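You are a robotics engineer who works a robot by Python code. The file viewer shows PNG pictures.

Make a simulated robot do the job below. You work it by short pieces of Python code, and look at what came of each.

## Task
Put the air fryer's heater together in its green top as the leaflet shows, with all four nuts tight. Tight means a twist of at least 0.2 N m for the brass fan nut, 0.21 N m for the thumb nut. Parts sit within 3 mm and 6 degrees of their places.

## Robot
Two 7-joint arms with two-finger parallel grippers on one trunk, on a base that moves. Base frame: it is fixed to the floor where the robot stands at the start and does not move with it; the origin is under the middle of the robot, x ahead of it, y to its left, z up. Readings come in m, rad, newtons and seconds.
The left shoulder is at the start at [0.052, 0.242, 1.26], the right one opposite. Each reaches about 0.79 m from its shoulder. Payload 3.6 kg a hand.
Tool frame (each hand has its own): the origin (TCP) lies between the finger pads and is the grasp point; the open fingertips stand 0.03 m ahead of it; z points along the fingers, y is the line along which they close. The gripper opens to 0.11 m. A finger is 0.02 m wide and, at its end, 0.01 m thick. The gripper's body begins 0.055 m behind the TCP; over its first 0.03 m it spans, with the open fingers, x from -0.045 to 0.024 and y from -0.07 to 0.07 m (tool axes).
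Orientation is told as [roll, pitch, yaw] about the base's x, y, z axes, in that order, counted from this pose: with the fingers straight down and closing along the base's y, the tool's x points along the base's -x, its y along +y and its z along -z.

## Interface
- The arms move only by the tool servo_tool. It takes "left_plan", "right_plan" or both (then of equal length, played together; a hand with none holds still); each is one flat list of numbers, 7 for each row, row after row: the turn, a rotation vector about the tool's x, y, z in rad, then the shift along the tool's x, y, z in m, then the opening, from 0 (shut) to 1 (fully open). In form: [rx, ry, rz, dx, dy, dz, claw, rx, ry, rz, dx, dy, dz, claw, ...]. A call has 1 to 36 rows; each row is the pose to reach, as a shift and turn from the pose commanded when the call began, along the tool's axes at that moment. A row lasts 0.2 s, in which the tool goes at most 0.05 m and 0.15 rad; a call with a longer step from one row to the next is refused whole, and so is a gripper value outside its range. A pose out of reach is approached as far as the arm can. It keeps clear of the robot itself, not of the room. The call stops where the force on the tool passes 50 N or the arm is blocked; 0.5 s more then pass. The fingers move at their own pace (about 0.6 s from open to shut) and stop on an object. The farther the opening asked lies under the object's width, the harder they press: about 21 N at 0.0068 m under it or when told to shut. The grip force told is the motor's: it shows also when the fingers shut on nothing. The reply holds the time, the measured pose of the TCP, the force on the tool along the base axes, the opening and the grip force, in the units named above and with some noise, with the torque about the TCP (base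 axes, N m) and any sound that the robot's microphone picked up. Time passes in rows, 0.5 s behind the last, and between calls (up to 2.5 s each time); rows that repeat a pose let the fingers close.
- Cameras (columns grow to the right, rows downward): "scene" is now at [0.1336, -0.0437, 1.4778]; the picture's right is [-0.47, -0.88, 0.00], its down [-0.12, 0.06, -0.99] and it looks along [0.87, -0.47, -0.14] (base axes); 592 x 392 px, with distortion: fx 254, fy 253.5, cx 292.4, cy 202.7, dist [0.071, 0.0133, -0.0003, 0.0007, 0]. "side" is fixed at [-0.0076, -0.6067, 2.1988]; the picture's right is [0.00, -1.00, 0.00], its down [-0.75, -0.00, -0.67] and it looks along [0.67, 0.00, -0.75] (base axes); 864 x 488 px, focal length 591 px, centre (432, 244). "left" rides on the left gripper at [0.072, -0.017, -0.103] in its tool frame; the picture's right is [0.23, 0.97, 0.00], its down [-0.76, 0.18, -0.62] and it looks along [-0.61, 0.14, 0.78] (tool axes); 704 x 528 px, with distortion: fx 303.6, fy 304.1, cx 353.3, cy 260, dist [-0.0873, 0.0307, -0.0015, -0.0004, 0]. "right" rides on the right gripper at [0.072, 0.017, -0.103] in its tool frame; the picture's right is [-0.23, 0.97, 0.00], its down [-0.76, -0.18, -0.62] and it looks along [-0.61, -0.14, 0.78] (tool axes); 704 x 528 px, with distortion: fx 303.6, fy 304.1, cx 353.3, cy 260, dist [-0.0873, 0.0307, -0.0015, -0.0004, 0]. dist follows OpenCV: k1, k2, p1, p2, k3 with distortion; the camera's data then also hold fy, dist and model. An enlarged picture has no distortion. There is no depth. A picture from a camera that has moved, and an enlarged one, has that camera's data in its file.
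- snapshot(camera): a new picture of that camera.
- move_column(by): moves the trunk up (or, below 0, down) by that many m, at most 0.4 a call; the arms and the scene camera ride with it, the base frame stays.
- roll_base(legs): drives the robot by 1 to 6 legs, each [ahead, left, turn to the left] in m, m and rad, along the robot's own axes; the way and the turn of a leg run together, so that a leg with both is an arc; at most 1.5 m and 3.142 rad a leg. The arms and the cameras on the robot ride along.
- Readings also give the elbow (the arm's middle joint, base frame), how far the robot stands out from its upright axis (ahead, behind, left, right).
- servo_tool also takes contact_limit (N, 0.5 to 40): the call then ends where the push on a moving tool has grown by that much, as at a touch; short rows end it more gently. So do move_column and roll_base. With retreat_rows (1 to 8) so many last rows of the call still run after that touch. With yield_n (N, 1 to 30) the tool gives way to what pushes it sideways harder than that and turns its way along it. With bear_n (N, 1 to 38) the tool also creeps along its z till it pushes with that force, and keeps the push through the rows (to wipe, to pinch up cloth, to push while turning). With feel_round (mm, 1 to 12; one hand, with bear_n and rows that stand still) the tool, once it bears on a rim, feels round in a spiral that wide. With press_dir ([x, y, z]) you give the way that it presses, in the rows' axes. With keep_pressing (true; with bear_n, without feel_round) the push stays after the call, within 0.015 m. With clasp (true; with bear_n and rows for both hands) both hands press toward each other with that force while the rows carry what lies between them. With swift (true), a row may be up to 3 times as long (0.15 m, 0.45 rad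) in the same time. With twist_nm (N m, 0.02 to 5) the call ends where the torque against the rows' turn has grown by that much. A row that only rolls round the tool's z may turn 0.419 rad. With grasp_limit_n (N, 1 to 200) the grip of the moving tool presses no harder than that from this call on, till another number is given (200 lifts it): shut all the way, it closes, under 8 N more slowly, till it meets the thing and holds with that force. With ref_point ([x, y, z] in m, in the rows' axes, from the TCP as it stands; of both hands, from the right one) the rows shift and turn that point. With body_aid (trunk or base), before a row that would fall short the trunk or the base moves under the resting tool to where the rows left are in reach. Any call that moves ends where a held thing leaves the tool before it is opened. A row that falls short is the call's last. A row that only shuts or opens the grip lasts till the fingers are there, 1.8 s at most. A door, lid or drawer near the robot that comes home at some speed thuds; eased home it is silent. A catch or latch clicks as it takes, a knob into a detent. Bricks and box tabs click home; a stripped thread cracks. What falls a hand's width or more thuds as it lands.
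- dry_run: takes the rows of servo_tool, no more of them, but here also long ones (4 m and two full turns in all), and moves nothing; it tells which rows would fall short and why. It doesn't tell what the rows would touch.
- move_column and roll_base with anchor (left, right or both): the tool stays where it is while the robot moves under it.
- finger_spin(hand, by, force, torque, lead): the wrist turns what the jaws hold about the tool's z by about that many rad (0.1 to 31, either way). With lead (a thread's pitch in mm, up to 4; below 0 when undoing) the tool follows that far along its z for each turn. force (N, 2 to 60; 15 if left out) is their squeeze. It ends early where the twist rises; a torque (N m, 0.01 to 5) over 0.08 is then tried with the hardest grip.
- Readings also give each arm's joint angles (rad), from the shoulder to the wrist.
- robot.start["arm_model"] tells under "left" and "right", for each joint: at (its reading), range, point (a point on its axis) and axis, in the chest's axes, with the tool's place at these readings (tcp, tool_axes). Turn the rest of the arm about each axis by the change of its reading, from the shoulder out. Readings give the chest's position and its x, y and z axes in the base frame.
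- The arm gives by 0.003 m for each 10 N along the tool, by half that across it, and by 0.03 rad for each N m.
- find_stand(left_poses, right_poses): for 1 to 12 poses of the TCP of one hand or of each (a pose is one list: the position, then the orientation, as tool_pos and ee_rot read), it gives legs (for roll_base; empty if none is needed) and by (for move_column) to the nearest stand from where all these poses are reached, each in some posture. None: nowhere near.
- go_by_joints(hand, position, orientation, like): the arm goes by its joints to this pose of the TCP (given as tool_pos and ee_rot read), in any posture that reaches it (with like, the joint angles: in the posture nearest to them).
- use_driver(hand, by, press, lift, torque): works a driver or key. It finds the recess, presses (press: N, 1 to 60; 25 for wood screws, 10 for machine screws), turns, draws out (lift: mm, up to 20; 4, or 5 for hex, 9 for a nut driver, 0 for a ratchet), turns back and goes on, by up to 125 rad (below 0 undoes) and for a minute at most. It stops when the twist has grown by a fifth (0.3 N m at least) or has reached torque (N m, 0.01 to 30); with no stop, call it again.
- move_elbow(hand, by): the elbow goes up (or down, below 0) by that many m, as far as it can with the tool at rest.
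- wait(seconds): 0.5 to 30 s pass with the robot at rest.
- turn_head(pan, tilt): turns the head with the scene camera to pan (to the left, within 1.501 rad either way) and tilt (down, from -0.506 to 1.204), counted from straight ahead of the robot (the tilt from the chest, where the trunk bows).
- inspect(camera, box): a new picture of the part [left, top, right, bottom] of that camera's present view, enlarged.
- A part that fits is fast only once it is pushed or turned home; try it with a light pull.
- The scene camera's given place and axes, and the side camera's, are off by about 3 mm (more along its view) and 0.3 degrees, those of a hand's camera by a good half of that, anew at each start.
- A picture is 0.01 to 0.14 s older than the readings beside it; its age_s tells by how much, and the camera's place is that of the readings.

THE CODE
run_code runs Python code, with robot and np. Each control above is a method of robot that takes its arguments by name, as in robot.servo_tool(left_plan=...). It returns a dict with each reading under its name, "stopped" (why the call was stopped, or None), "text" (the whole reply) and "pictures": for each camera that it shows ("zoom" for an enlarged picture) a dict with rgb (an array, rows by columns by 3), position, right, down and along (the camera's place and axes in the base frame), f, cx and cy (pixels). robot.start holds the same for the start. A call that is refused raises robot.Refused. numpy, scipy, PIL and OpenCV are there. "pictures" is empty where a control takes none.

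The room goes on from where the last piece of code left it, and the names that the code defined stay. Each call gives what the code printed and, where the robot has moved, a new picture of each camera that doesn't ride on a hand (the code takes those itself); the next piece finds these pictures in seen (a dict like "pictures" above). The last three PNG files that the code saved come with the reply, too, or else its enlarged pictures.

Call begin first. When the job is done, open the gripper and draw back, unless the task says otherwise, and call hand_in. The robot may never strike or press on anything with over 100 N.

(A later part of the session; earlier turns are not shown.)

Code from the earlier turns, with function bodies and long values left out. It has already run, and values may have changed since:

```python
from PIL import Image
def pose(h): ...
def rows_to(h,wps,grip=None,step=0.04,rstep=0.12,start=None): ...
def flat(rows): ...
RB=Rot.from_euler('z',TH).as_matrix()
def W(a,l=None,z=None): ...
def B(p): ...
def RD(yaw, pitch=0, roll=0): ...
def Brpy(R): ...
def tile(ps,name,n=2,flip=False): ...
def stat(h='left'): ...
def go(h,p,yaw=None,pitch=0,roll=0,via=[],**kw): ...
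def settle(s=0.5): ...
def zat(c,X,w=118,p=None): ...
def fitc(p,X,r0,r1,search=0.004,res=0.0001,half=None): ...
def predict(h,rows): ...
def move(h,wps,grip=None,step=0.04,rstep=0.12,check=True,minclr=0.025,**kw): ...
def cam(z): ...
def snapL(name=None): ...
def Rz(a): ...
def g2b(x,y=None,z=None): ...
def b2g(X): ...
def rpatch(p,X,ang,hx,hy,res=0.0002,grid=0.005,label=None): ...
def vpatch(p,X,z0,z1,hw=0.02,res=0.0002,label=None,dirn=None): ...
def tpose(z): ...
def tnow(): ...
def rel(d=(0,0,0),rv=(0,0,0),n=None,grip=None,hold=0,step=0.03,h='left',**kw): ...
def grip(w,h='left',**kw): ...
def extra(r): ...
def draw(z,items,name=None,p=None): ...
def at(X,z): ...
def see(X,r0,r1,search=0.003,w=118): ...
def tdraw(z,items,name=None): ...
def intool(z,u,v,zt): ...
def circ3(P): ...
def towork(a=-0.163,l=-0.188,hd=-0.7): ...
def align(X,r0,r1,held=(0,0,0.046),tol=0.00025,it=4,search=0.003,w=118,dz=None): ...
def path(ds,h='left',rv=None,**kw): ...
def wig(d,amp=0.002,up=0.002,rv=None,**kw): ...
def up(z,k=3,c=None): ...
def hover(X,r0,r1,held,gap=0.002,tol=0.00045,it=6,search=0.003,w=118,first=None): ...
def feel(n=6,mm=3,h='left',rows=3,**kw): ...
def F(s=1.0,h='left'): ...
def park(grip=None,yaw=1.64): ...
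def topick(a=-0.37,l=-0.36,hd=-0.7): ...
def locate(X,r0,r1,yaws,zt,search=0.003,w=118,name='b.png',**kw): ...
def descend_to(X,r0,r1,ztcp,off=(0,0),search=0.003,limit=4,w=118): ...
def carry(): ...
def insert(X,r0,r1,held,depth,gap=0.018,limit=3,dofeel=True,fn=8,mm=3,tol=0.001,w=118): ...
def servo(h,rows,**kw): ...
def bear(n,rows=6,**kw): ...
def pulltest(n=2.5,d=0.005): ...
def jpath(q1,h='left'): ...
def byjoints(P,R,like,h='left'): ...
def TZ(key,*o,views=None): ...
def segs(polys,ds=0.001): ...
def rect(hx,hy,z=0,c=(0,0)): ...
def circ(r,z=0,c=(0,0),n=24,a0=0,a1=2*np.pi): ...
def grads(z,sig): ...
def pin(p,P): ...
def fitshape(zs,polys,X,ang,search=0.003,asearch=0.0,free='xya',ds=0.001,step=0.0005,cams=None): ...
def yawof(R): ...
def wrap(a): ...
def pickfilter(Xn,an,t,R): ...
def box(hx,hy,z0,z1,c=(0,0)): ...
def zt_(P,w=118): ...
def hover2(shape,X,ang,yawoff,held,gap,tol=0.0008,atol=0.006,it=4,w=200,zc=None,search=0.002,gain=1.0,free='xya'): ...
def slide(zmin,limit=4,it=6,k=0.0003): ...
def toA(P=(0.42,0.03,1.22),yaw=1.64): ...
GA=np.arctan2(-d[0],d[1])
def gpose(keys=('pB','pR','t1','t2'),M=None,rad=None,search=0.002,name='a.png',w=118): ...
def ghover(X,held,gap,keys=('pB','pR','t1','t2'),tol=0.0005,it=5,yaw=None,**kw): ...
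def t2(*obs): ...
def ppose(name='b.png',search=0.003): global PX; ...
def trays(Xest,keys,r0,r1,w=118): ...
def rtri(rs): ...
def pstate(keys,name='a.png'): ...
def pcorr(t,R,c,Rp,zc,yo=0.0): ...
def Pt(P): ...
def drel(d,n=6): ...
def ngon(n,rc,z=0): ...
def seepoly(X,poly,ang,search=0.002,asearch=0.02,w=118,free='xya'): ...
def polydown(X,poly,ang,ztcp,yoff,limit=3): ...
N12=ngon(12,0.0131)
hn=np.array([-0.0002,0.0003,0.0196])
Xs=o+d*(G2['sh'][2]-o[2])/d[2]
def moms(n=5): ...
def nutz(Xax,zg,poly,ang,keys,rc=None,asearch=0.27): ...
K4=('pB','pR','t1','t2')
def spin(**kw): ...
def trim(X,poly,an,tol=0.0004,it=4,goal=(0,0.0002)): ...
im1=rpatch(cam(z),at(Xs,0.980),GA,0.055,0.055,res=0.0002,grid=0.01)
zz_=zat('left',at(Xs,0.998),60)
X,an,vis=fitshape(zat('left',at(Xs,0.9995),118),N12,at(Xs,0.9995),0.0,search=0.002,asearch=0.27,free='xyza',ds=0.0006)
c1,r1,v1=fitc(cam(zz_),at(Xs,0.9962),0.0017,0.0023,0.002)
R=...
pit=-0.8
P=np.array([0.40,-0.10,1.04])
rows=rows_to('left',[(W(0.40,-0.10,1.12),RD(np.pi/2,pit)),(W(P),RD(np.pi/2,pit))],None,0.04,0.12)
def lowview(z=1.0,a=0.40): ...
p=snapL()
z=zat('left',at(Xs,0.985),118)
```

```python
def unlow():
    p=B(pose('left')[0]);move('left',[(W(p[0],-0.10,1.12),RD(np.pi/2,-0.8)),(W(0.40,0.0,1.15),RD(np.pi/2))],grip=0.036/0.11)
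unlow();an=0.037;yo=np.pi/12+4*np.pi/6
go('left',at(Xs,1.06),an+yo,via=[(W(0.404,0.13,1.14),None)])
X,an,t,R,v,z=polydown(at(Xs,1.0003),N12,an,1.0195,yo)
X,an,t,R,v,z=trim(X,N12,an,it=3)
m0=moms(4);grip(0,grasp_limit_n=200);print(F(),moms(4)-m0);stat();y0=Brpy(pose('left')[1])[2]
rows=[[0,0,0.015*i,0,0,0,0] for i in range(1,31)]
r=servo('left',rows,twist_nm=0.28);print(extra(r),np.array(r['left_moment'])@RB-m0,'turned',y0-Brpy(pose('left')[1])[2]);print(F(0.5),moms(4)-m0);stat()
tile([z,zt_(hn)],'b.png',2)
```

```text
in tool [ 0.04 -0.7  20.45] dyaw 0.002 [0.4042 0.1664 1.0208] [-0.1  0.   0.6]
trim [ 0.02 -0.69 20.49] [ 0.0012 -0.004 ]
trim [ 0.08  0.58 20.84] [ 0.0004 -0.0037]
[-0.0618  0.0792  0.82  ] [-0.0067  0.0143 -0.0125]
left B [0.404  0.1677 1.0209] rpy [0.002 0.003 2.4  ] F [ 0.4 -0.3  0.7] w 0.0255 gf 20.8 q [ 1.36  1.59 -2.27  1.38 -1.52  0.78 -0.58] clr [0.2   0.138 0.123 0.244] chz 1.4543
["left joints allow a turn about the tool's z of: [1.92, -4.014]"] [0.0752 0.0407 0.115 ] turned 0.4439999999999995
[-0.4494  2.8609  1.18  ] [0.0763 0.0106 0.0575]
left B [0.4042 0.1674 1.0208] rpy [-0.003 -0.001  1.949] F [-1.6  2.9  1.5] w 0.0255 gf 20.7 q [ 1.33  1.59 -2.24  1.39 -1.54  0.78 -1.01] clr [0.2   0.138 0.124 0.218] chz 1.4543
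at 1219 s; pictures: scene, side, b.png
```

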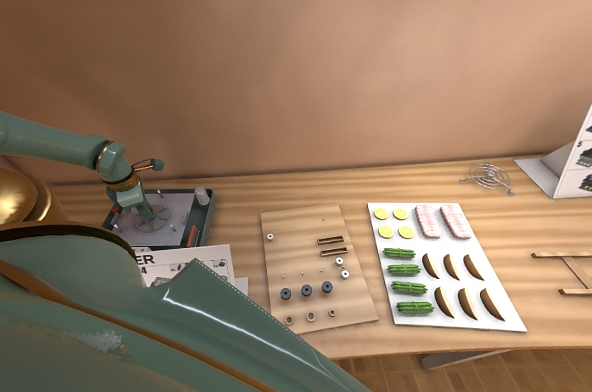

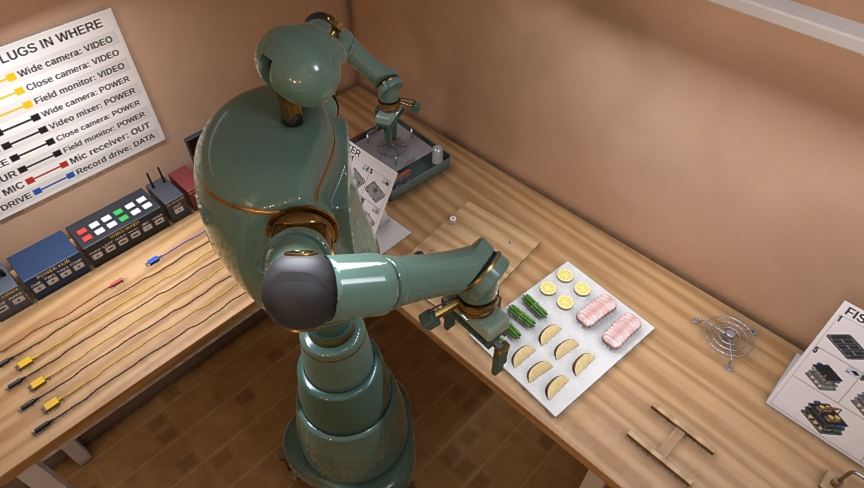

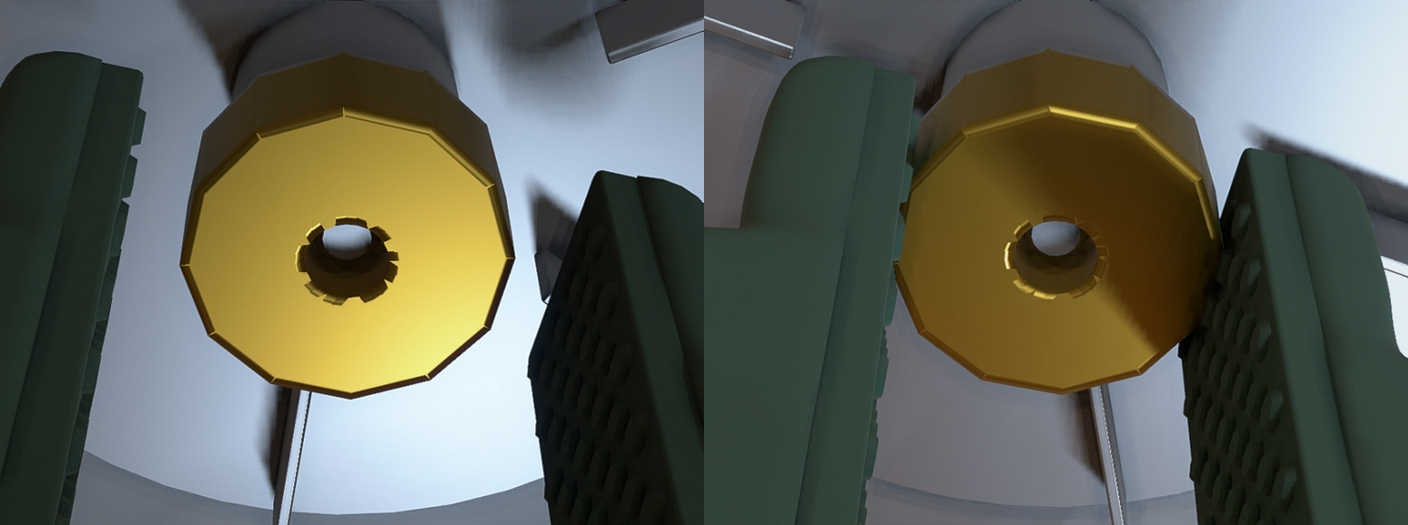

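```python
def tstep(da=0.15,n=8,tw=0.30,ease=True):
    y0=Brpy(pose('left')[1])[2]
    rows=[[0,0,da*i/n,0,0,0.001*da*i/n/6.283,0] for i in range(1,n+1)]
    r=servo('left',rows,twist_nm=tw);m1=(np.array(r['left_moment'])@RB-m0)[2]
    r2=settle(0.5);f=np.array(r2['left_mean force'])@RB;m2=(np.array(r2['left_moment'])@RB-m0)[2];m3=(moms(2)-m0)[2]
    print('yaw %.3f turned %.3f twist %.3f %.3f %.3f'%(Brpy(pose('left')[1])[2],wrap(y0-Brpy(pose('left')[1])[2]),m1,m2,m3),f.round(1),'w',r['left_grip_width'],[l for l in r['text'].split('\n') if 'heard' in l])
    if ease and np.linalg.norm(f[:2])>2 and not r['stopped']: rel((np.clip(f[0]*0.00015,-0.0006,0.0006),np.clip(f[1]*0.00015,-0.0006,0.0006),0))
    return r,(m1+m2+m3)/3
rel((-0.0001,0.0004,0.0002))
for i in range(8):
    r,m=tstep()
    if r['stopped'] or m>0.25: break
stat();tile([zt_(hn),snapL()],'b.png',2)
```

```text
yaw 1.797 turned 0.152 twist 0.125 0.005 0.035 [ 2.1  0.9 -0.2] w 0.0255 []
yaw 1.650 turned 0.146 twist 0.125 0.065 0.025 [ 2.1  0.5 -0.4] w 0.0255 []
yaw 1.499 turned 0.152 twist 0.065 0.045 0.005 [-0.1 -0.3 -0.1] w 0.0257 []
yaw 1.350 turned 0.149 twist 0.045 0.035 0.040 [-0.8  0.7  3.7] w 0.0257 []
yaw 1.203 turned 0.147 twist 0.105 0.065 0.060 [-0.8  0.4  0.8] w 0.0259 []
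yaw 1.048 turned 0.155 twist 0.115 0.045 0.060 [-0.7  0.5  0.8] w 0.0259 []
yaw 0.899 turned 0.149 twist 0.165 0.065 0.045 [-0.4  0.6  1.2] w 0.0261 []
yaw 0.749 turned 0.150 twist 0.095 0.045 0.045 [1.1 0.  1. ] w 0.0258 []
left B [0.4048 0.1678 1.0204] rpy [0.001 0.    0.749] F [ 2.3 -0.7  1.9] w 0.0258 gf 20.9 q [ 1.25  1.59 -2.17  1.39 -1.53  0.78 -2.22] clr [0.201 0.138 0.123 0.136] chz 1.4547
at 1252 s; pictures: scene, side, b.png
```

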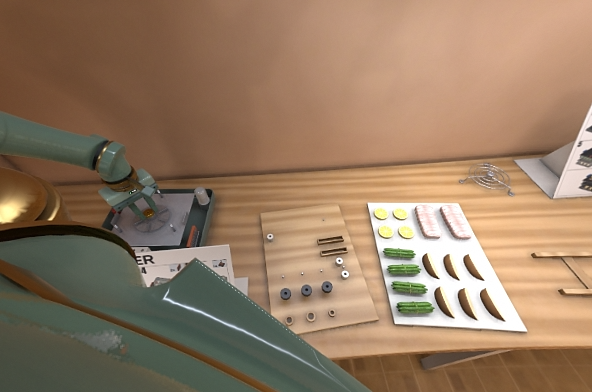

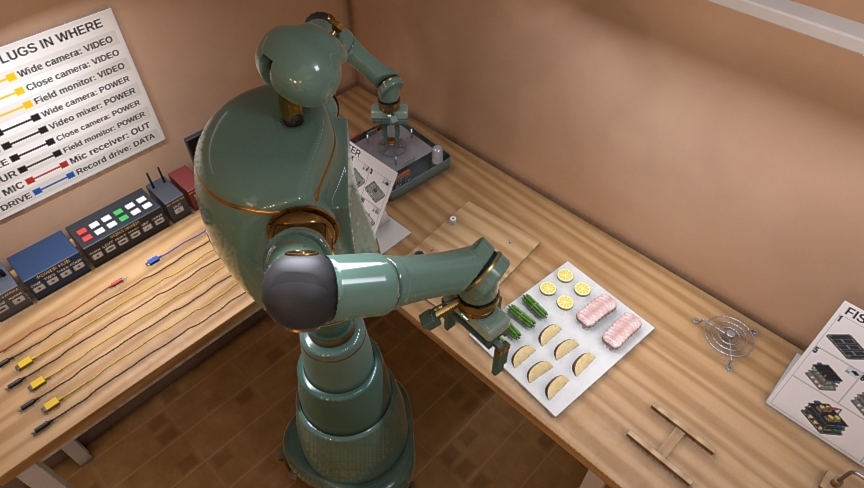

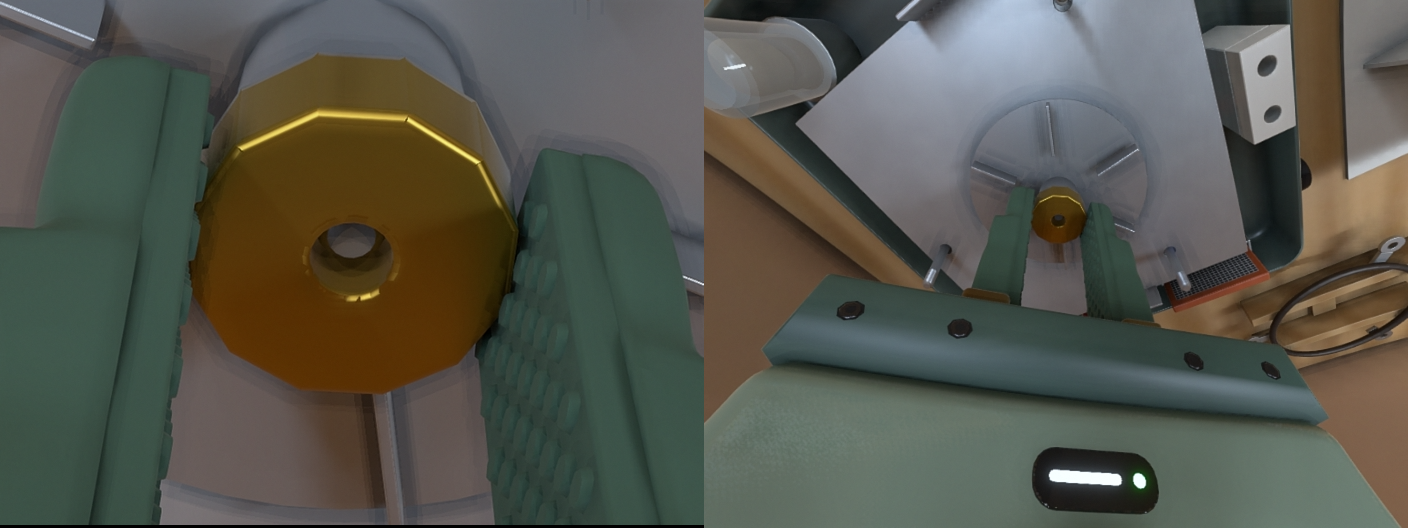

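```python
blades=[[(0.024*np.cos(a),0.024*np.sin(a),0),(0.047*np.cos(a),0.047*np.sin(a),0)] for a in np.arange(6)*np.pi/3]
def fanang():
    z=zat('left',at(Xs,0.98),260)
    X,an,vis=fitshape(z,blades,at(Xs,0.9805),0,search=0.0005,asearch=0.52,free='xya');return (an-GA-np.pi/6+np.pi/6)%(np.pi/3),vis[0],z
a_,v,z=fanang();print('fan angle rel. green x',a_)
z2=zat('left',at(Xs,1.0),118);X,an,vis=fitshape(z2,N12,at(Xs,1.0),0.0,search=0.001,asearch=0.27,free='xyza',ds=0.0006);print(X,an,'rel fingers',(an+np.pi/12-Brpy(pose('left')[1])[2])%(np.pi/6))
tile([v,vis[0],rpatch(cam(z),at(Xs,0.980),GA,0.052,0.052,res=0.0002,grid=0.01)],'b.png',2)
```

```text
fan angle rel. green x 0.12432782013850802
[0.405  0.1672 0.9999] 0.13783958576679942 rel fingers 0.1742377491642475
at 1252 s; pictures: b.png
```

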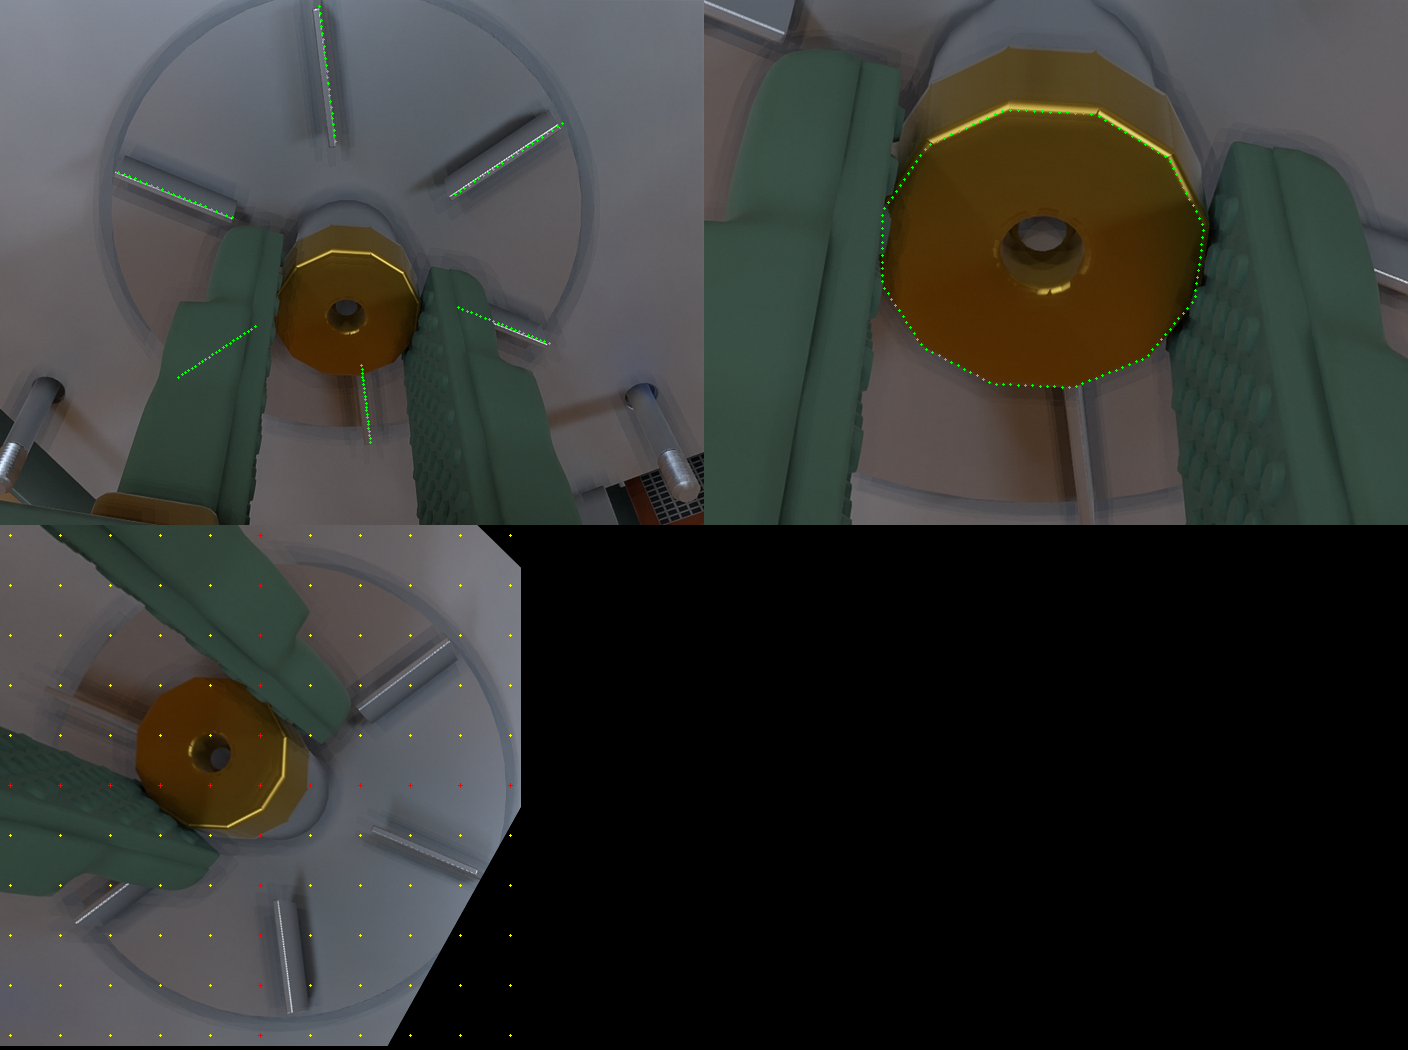

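```python
def regrip(X,poly,an,n,yawgoal,wopen=0.036,ztcp=None):
    grip(wopen);settle(0.5)
    st=2*np.pi/n;y=an+st/2+np.pi/2;y=y+st*np.round((yawgoal-y)/st);cur=Brpy(pose('left')[1])[2]
    if cur<-1: cur+=2*np.pi
    rel((0,0,0),rv=(0,0,y-cur),n=max(1,int(abs(y-cur)/0.14)+1))
    return trim(X,poly,an,it=3)
X,an,t,R,v,z=regrip(at(Xs,1.0),N12,an,12,3.0)
m0=moms(4);grip(0);print(F(),moms(2)-m0);stat()
def nrel(X,poly,an,n):
    z2=zat('left',X,118);X,an,vis=fitshape(z2,poly,X,an,search=0.001,asearch=np.pi/n,free='xya',ds=0.0008);st=2*np.pi/n
    return ((an+st/2+np.pi/2-Brpy(pose('left')[1])[2])+st/2)%st-st/2
print('rel',nrel(X,N12,an,12))
for tw in (0.12,0.16,0.20,0.24,0.28):
    print('limit',tw);r,m=tstep(0.15,8,tw);print('rel %.3f'%nrel(X,N12,an,12))
    if not r['stopped']: break
```

```text
trim [-1.08  0.11 20.49] [-0.0007 -0.0027]
trim [-0.51  0.16 20.34] [ 0.0006 -0.0018]
trim [ 0.25  1.36 20.28] [ 0.0011 -0.0017]
[-0.6229 -1.2303  0.15  ] [ 0.1215 -0.0223  0.04  ]
left B [0.4036 0.1681 1.0205] rpy [-0.001 -0.001  3.017] F [-0.6 -0.4  1.5] w 0.0257 gf 20.8 q [ 1.11  1.59 -2.03  1.39 -1.52  0.77  0.05] clr [0.202 0.138 0.122 0.262] chz 1.4547
rel 0.05406803939338739
limit 0.12
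STOPPED: stopped in row 3 (left hand): the torque grew by the amount asked; the commanded pose is now the measured one
yaw 3.007 turned 0.010 twist -0.040 -0.030 -0.030 [ 0.1 -0.2  0.5] w 0.0257 []
rel -0.001
limit 0.16
STOPPED: stopped in row 3 (left hand): the torque grew by the amount asked; the commanded pose is now the measured one
yaw 2.997 turned 0.010 twist -0.080 -0.040 -0.030 [-0.2  0.2  0.8] w 0.0257 []
rel -0.014
limit 0.2
STOPPED: stopped in row 3 (left hand): the torque grew by the amount asked; the commanded pose is now the measured one
yaw 2.985 turned 0.012 twist -0.080 -0.030 -0.040 [-0.   0.2  1.1] w 0.0257 []
rel -0.002
limit 0.24
yaw 2.836 turned 0.149 twist 0.120 0.080 0.040 [1.3 0.4 1.6] w 0.0258 []
rel 0.063
at 1276 s; pictures: scene, side, 2376_zoom.png, 2382_zoom.png, 2388_zoom.png
```

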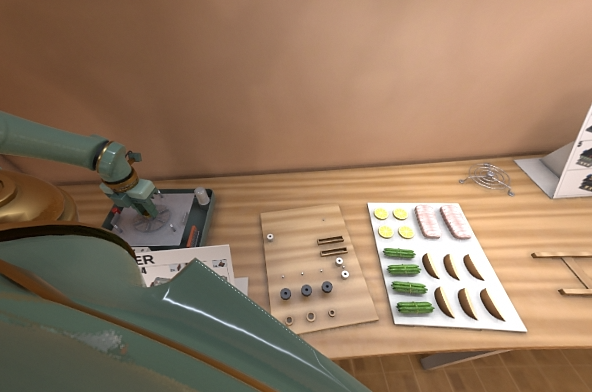

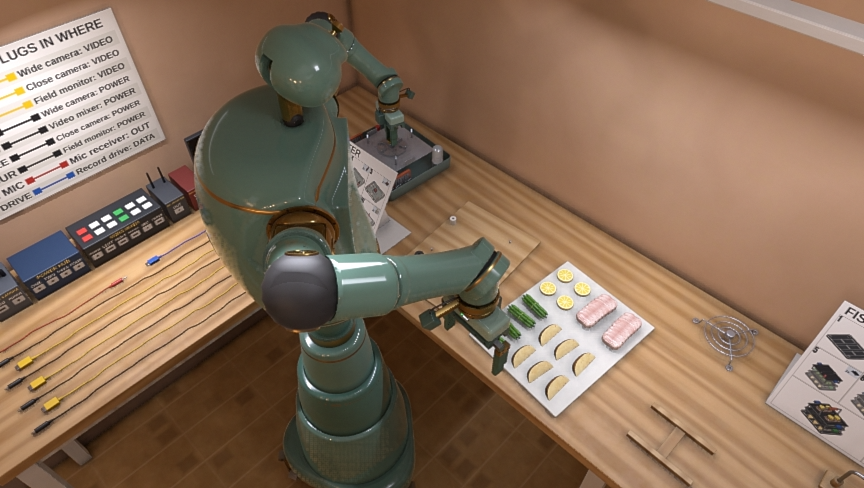

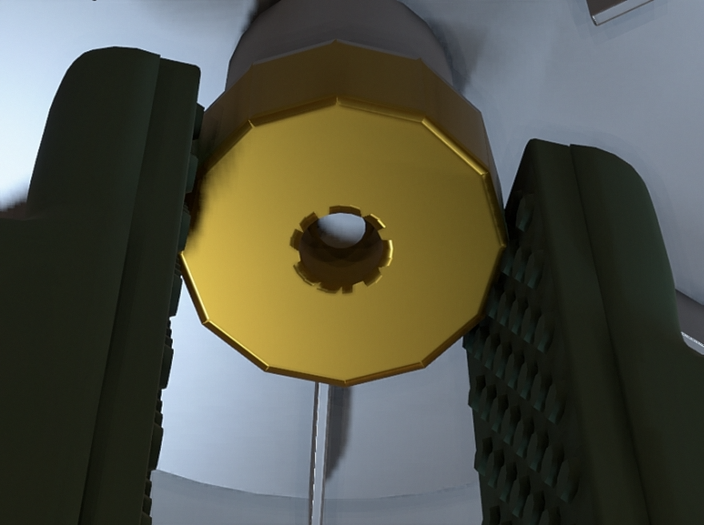

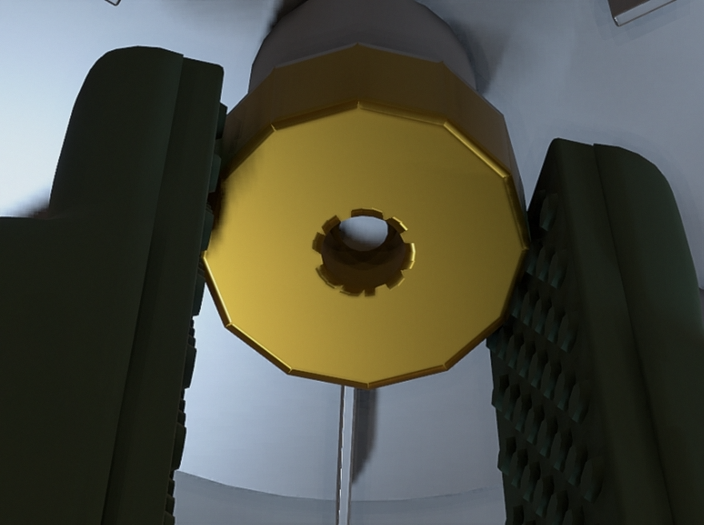

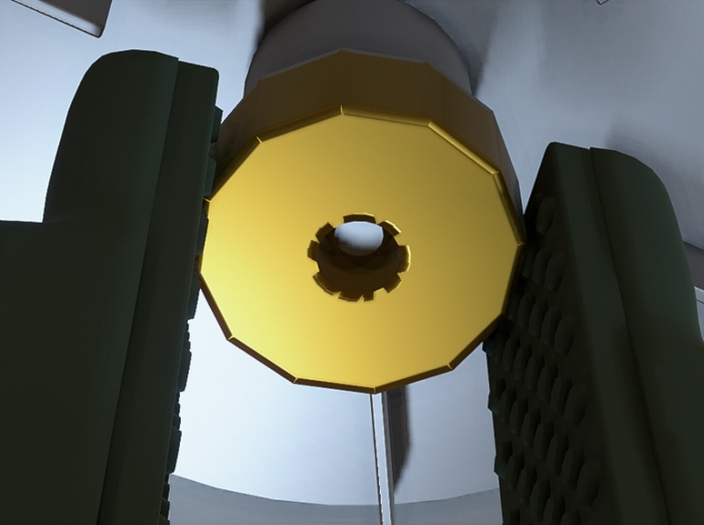

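```python
def nabs(X,poly,an,n,asr=0.2):
    z2=zat('left',X,118);X,an,vis=fitshape(z2,poly,X,an,search=0.001,asearch=asr,free='xya',ds=0.0008);return an
an=nabs(X,N12,0.0,12,0.27);print('nut',an,'fan',fanang()[0])
for i in range(5):
    r,m=tstep(0.12,5,0.33);a2=nabs(X,N12,an-0.06,12,0.1);print('   nut turned %.3f'%(an-a2));an=a2
    if r['stopped']: break
print('fan',fanang()[0]);tile([zt_(hn)],'b.png',1)
```

```text
nut 0.019829620122135926 fan 0.08988574608364969
yaw 2.723 turned 0.113 twist 0.090 0.090 0.050 [ 1.5 -0.   1.7] w 0.0258 []
   nut turned 0.015
yaw 2.595 turned 0.128 twist 0.070 0.010 0.000 [ 0.3 -1.  -0.7] w 0.0258 []
   nut turned 0.023
yaw 2.473 turned 0.122 twist 0.110 0.070 0.045 [-1.5 -0.   0.2] w 0.0258 []
   nut turned 0.042
yaw 2.355 turned 0.118 twist 0.190 0.050 0.065 [-1.  -0.6  0. ] w 0.0259 []
   nut turned 0.053
yaw 2.240 turned 0.115 twist 0.070 0.030 0.060 [ 1.8 -0.1  0.2] w 0.0261 []
   nut turned 0.024
fan 0.015267787815316236
at 1292 s; pictures: scene, side, b.png
```

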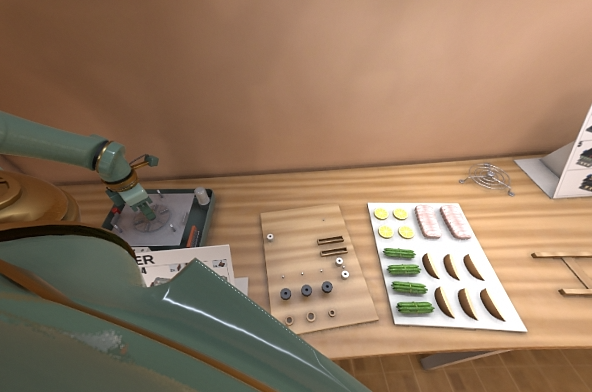

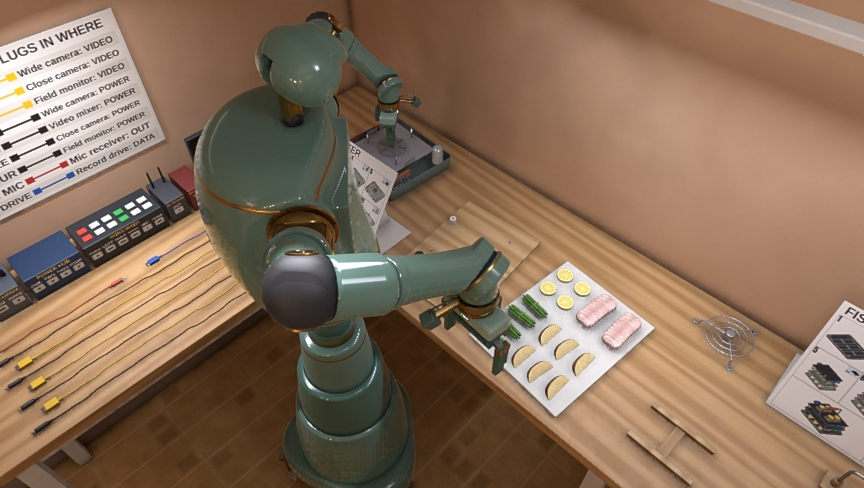

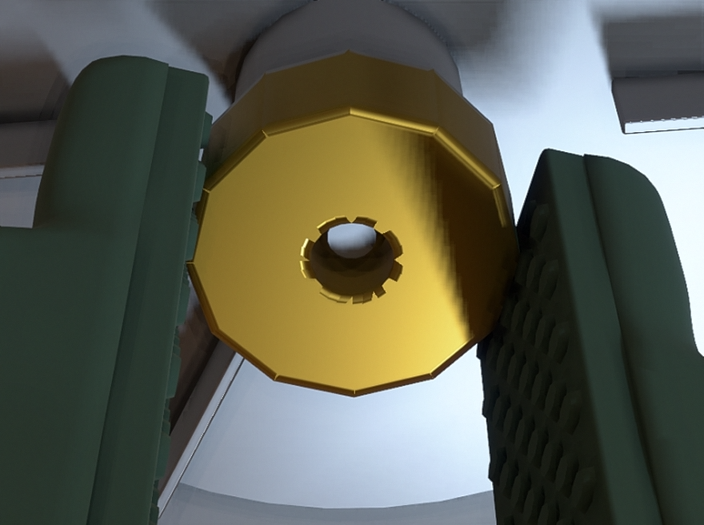

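```python
X,an,t,R,v,z=regrip(at(Xs,1.0),N12,an,12,2.4)
rel((0,0,1.0155-t[2]),n=3,contact_limit=3);X,an,t,R,v,z=trim(X,N12,an,it=3)
a0=nabs(X,N12,an,12,0.05);f0=fanang()[0];y0=Brpy(pose('left')[1])[2]
r=spin(by=2.0,force=25,torque=0.3,lead=1.0)
a1=nabs(X,N12,a0-0.2,12,0.27);print('nut',a0,a1,'fan',f0,fanang()[0],'yaw',y0)
tile([z,zat('left',X,118)],'b.png',2)
```

```text
trim [ 0.09 -0.11 19.14] [-0.0041 -0.0001]
trim [-0.28  0.63 16.87] [-0.003  -0.0005]
trim [-1.08 -0.43 17.91] [-0.0039 -0.0011]
trim [ 1.7   0.46 16.62] [ 0.0063 -0.0011]
fingers rolled: 2.007
strokes: 3
left B [0.4051 0.1655 1.0168] rpy [0.    0.004 1.279] F [ 0.9 -0.5  0.6] w 0.0408 gf 0.0 q [ 0.9   1.57 -1.83  1.37 -1.49  0.76 -1.7 ] clr [0.2   0.138 0.123 0.168] chz 1.455
nut -0.13235234573796945 -0.2423172563903921 fan 0.01677045392178833 1.0156348871710401 yaw 2.224
at 1312 s; pictures: scene, side, b.png
```

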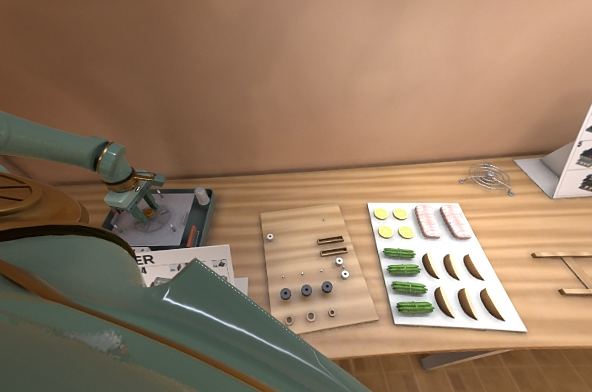

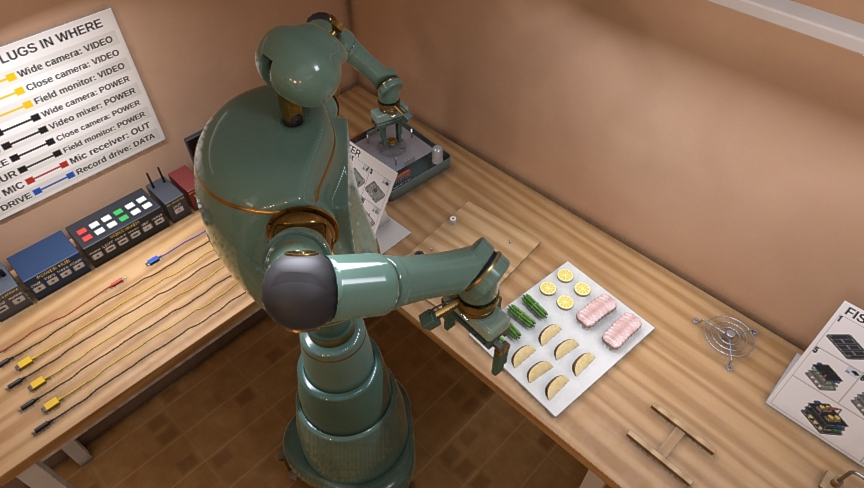

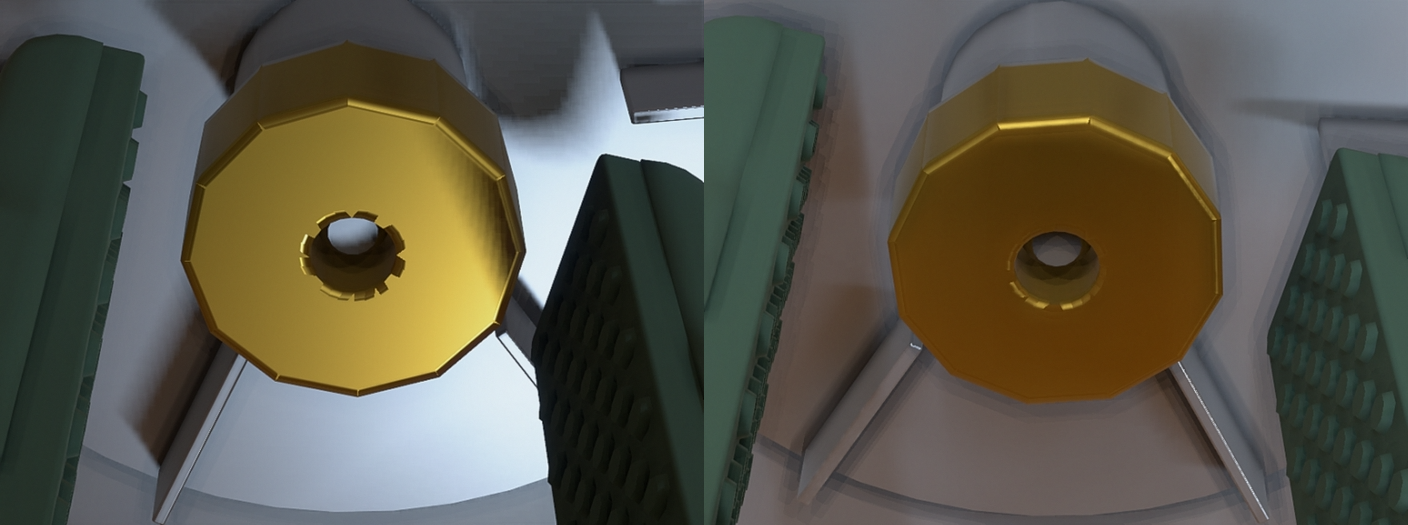

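```python
X,an,t,R,v,z=regrip(at(Xs,1.0),N12,a1,12,3.3)
m0=moms(4);grip(0);print(F(),moms(3)-m0)
for tw in (0.29,0.27,0.25,0.23,0.21):
    mb=(moms(4)-m0)[2];print('limit',tw,'base %.3f'%mb);r,m=tstep(0.3,6,tw);a2=nabs(X,N12,an-0.03,12,0.08);print('   nut turned %.3f'%(an-a2));an=a2
    if r['stopped']: break
stat();tile([zt_(hn)],'b.png',1)
```

```text
trim [-0.76  0.61 16.77] [0.0069 0.0004]
trim [ 0.5   0.06 16.58] [-0.0024  0.0019]
trim [ 1.12  0.06 16.42] [-0.0024  0.0019]
[0.1619 0.8733 0.75  ] [-0.0368 -0.0351  0.0375]
limit 0.29 base -0.012
yaw 2.866 turned 0.291 twist 0.188 0.098 0.073 [-0.8 -0.4  0. ] w 0.0257 []
   nut turned 0.091
limit 0.27 base 0.077
yaw 2.564 turned 0.302 twist 0.178 0.058 0.082 [-0.2 -0.9 -0.5] w 0.0256 []
   nut turned 0.027
limit 0.25 base 0.075
yaw 2.266 turned 0.298 twist 0.048 0.068 0.058 [-1.2 -0.2  0. ] w 0.0259 []
   nut turned 0.065
limit 0.23 base 0.050
yaw 1.963 turned 0.302 twist 0.208 0.128 0.098 [-0.1  1.9  1.3] w 0.0263 []
   nut turned 0.043
limit 0.21 base 0.082
yaw 1.667 turned 0.296 twist 0.128 0.098 0.068 [1.8 0.6 0. ] w 0.0256 []
   nut turned 0.023
left B [0.404  0.1677 1.0176] rpy [-0.002  0.003  1.667] F [1.7 1.1 0.6] w 0.0257 gf 20.4 q [ 0.75  1.58 -1.68  1.38 -1.5   0.75 -1.3 ] clr [0.201 0.138 0.123 0.197] chz 1.455
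at 1353 s; pictures: scene, side, b.png
```

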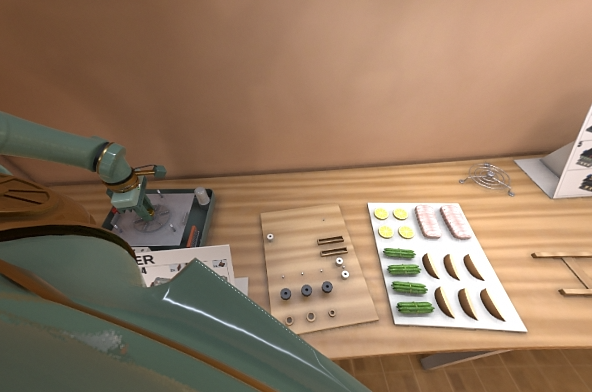

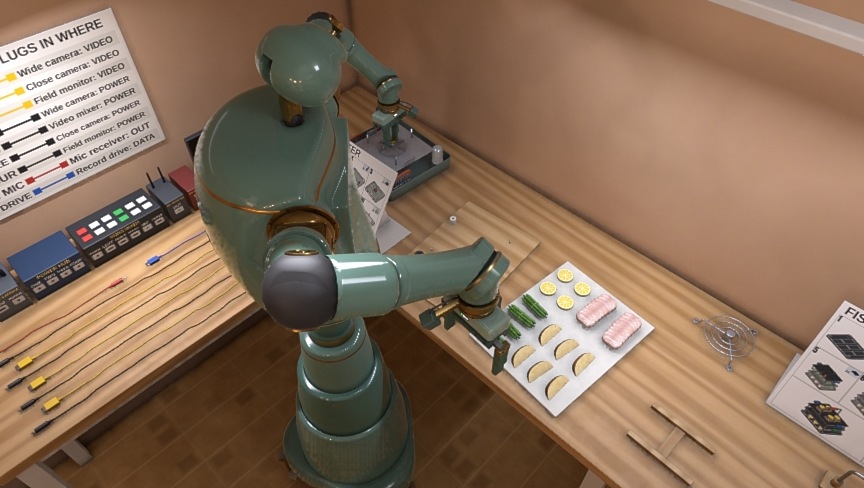

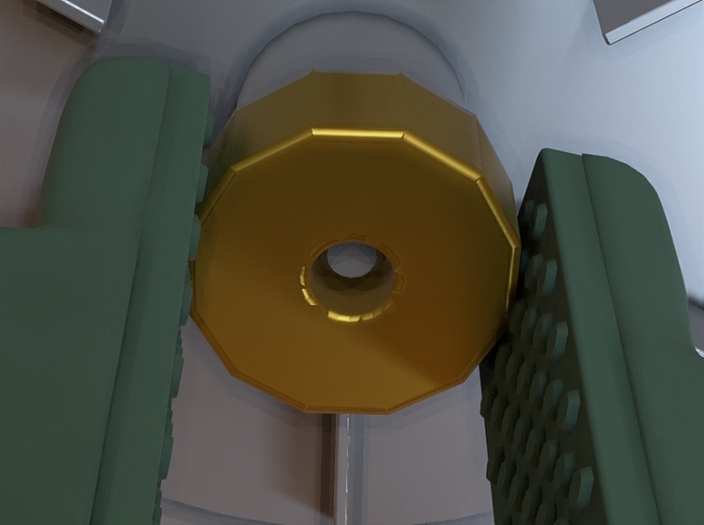

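```python
for tq in (0.26,0.24,0.22,0.20):
    X,an,t,R,v,z=regrip(at(Xs,1.0),N12,an,12,2.4)
    print('torque',tq);r=spin(by=1.0,force=25,torque=tq,lead=1.0)
    a2=nabs(X,N12,an-0.03,12,0.15);print('   nut turned %.3f'%(an-a2));an=a2
    if r['stopped'] or 'rose' in r['text']: break
tile([zt_(hn)],'b.png',1)
```

```text
trim [-0.34  0.72 17.43] [ 0.002  -0.0017]
trim [ 0.68  0.79 16.6 ] [ 0.0015 -0.0013]
trim [-0.66  0.16 16.64] [ 0.0018 -0.0004]
torque 0.26
fingers rolled: 0.995
strokes: 1
left B [0.4037 0.1678 1.0174] rpy [ 0.    -0.004  1.388] F [-0.1  0.5  0.2] w 0.0397 gf 0.0 q [ 0.68  1.57 -1.61  1.38 -1.51  0.76 -1.57] clr [0.2   0.138 0.123 0.176] chz 1.455
   nut turned 0.058
trim [-0.04  0.91 16.63] [-0.0066  0.0016]
trim [ 0.07  0.44 16.74] [ 0.0028 -0.0003]
torque 0.24
fingers rolled: 0.995
strokes: 2
left B [0.4046 0.167  1.0162] rpy [-0.004  0.001  1.296] F [-0.2 -1.1  0.2] w 0.0408 gf 0.0 q [ 0.6   1.58 -1.54  1.38 -1.5   0.75 -1.67] clr [0.201 0.138 0.123 0.169] chz 1.455
   nut turned 0.073
trim [-1.49  0.08 17.23] [-0.      0.0009]
trim [ 0.07  0.84 16.41] [0.0006 0.0011]
trim [ 0.59  0.03 16.36] [0.0004 0.001 ]
torque 0.22
fingers rolled: 0.995
strokes: 2
left B [0.4047 0.1675 1.0162] rpy [ 0.001 -0.006  1.248] F [1.1 0.  0.5] w 0.0408 gf 0.1 q [ 0.53  1.57 -1.46  1.38 -1.51  0.76 -1.71] clr [0.201 0.138 0.123 0.166] chz 1.455
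   nut turned 0.060
trim [ 0.42  0.89 16.92] [-0.0054  0.0027]
trim [ 0.    0.28 16.3 ] [0.0026 0.0013]
torque 0.2
fingers rolled: 0.332
strokes: 2
stopped: the twist at the wrist rose to the torque asked for
left B [0.4053 0.1682 1.0155] rpy [-0.001 -0.001  1.863] F [-0.5  0.9  0.6] w 0.0401 gf 0.0 q [ 0.48  1.57 -1.42  1.37 -1.5   0.76 -1.1 ] clr [0.2   0.138 0.124 0.211] chz 1.455
   nut turned 0.006
at 1417 s; pictures: scene, side, b.png
```

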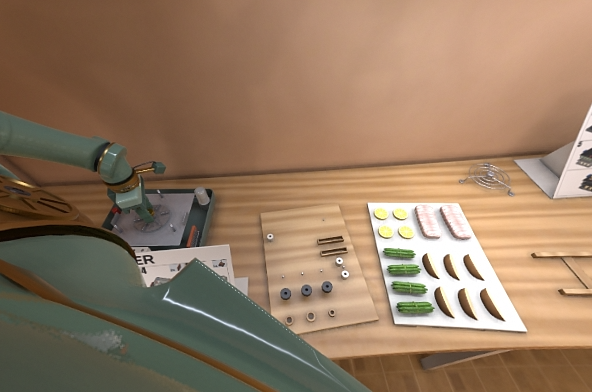

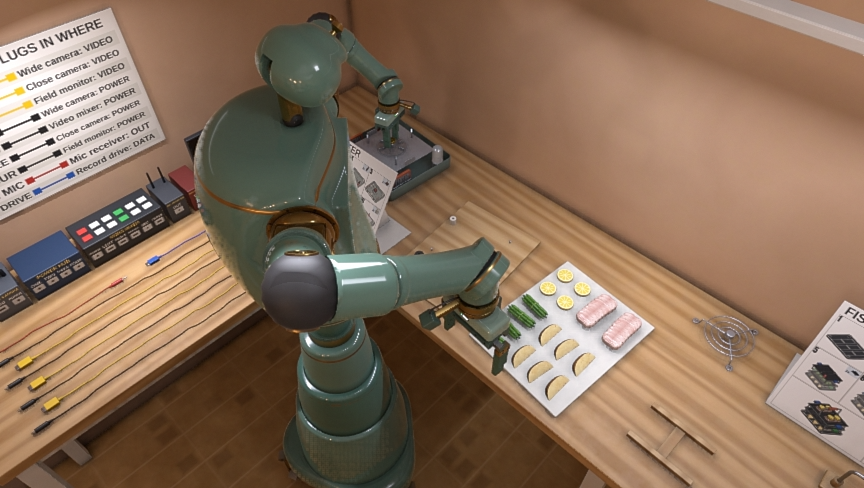

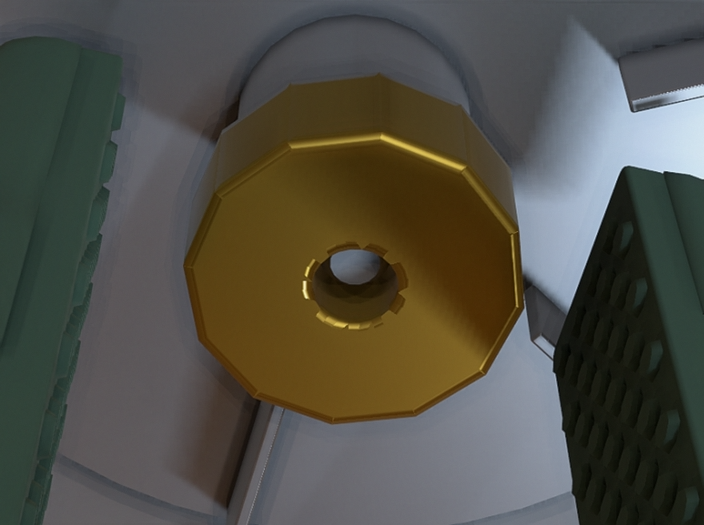

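```python
X,an,t,R,v,z=regrip(at(Xs,1.0),N12,an,12,3.0)
m0=moms(4);grip(0);settle(0.5)
for i in range(4):
    r,m=tstep(0.3,9,0.4);a2=nabs(X,N12,an-0.05,12,0.1);print('   nut turned %.3f'%(an-a2));an=a2
grip(0.038);settle(0.5);rel((0,0,0.045),n=3);stat()
print('fan',fanang()[0]);t,R=gpose(K4)
tile([snapL()],'b.png',1)
```

```text
trim [-0.01  0.73 16.15] [0.0028 0.0012]
trim [ 0.51  0.83 15.95] [0.0027 0.0013]
trim [-0.08  0.73 15.75] [0.0027 0.0012]
yaw 2.959 turned 0.300 twist 0.158 0.077 0.058 [-0.8  2.6 -0. ] w 0.0258 []
   nut turned 0.068
yaw 2.660 turned 0.299 twist 0.077 0.098 0.058 [-0.2  0.1  0.9] w 0.0258 []
   nut turned -0.009
yaw 2.360 turned 0.300 twist 0.227 0.107 0.058 [ 1.7 -0.2  1.3] w 0.0256 []
   nut turned 0.057
yaw 2.064 turned 0.296 twist 0.217 0.077 0.068 [-0.5 -0.2  0.7] w 0.0255 []
   nut turned 0.052
left B [0.4045 0.1676 1.0613] rpy [-0.    -0.005  2.056] F [-0.6 -0.6 -0.1] w 0.0374 gf 0.1 q [ 0.43  1.69 -1.31  1.49 -1.53  0.83 -0.9 ] clr [0.229 0.161 0.131 0.224] chz 1.455
fan 0.7695605074068634
gpose res [  0.1   0.3   0.8  -0.5  -0.1  -1.3 -13.3   3.6] dx [ 0.43  0.06  0.03  0.25 -0.25 -0.85]
at 1445 s; pictures: scene, side, a.png, b.png
```

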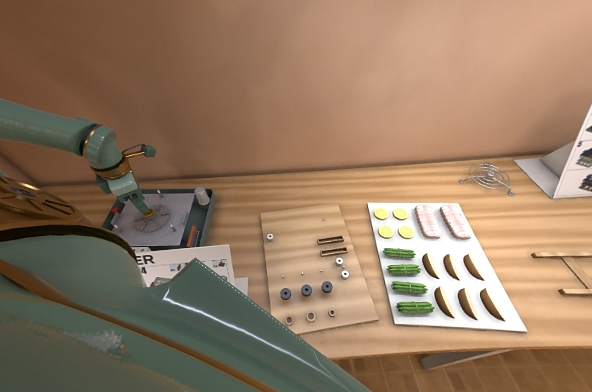

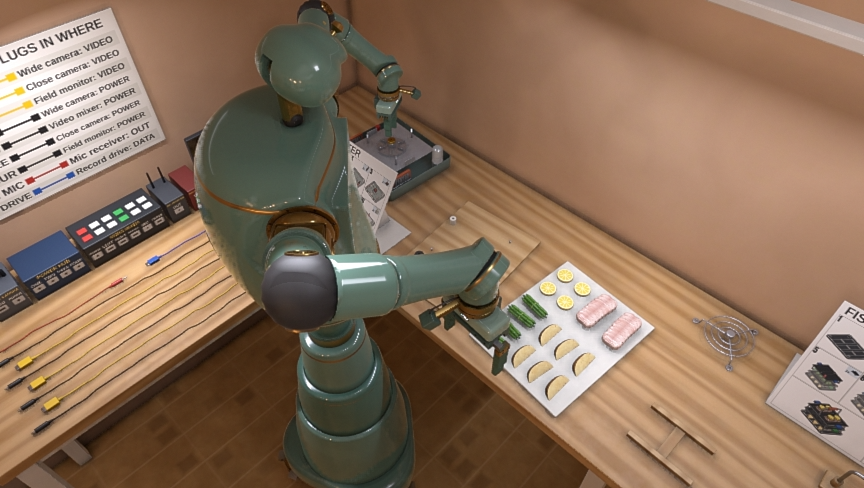

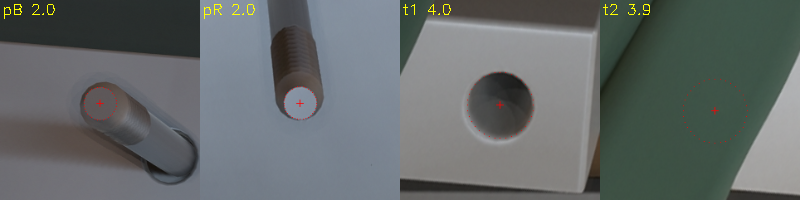

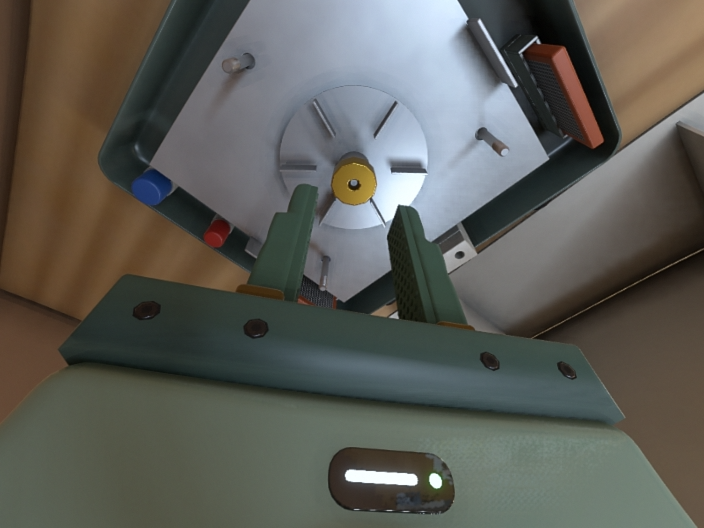

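```python
go('left',(0.40,0.08,1.20),1.64,via=[(W(0.404,0.16,1.14),None)]);toA()
go('left',(0.40,0.0,1.16),np.pi/2)
lowview(1.03)
p=snapL();z=zat('left',at(Xs,0.945),118)
bl8=[[(0.024*np.cos(a),0.024*np.sin(a),0),(0.05*np.cos(a),0.05*np.sin(a),0),(0.05*np.cos(a),0.05*np.sin(a),-0.007)] for a in np.arange(8)*np.pi/4+GA]
z['rgb']=np.clip(255*(z['rgb']/255.)**0.5,0,255).astype(np.uint8)
im=draw(z,[('l',np.array(b)+at(Xs,0.9505)) for b in bl8]+[('c',at(Xs,0.9435),0.051)])
tile([z,im],'a.png',2,flip=True);zlow=z
```

```text
jpath min [0.3956 0.03   1.1939] max [0.42  0.087 1.22 ] clr [0.1953 0.1953 0.1362 0.2226]
None
left B [0.4188 0.03   1.2199] rpy [0.006 0.002 1.643] F [ 0.6 -0.7 -0.2] w 0.0374 gf 0.1 q [ 1.83  1.7  -1.92  1.82 -2.18  1.78 -1.22] clr [0.205 0.205 0.164 0.254] chz 1.4516
left B [ 0.4006 -0.102   1.0305] rpy [-0.007 -0.799  1.571] F [-0.5 -0.1  0.9] w 0.1095 gf 0.1 q [ 1.33  0.64 -2.22  1.19 -2.27  1.86 -0.79] clr [0.164 0.143 0.121 0.203] chz 1.4528
at 1454 s; pictures: scene, side, a.png
```

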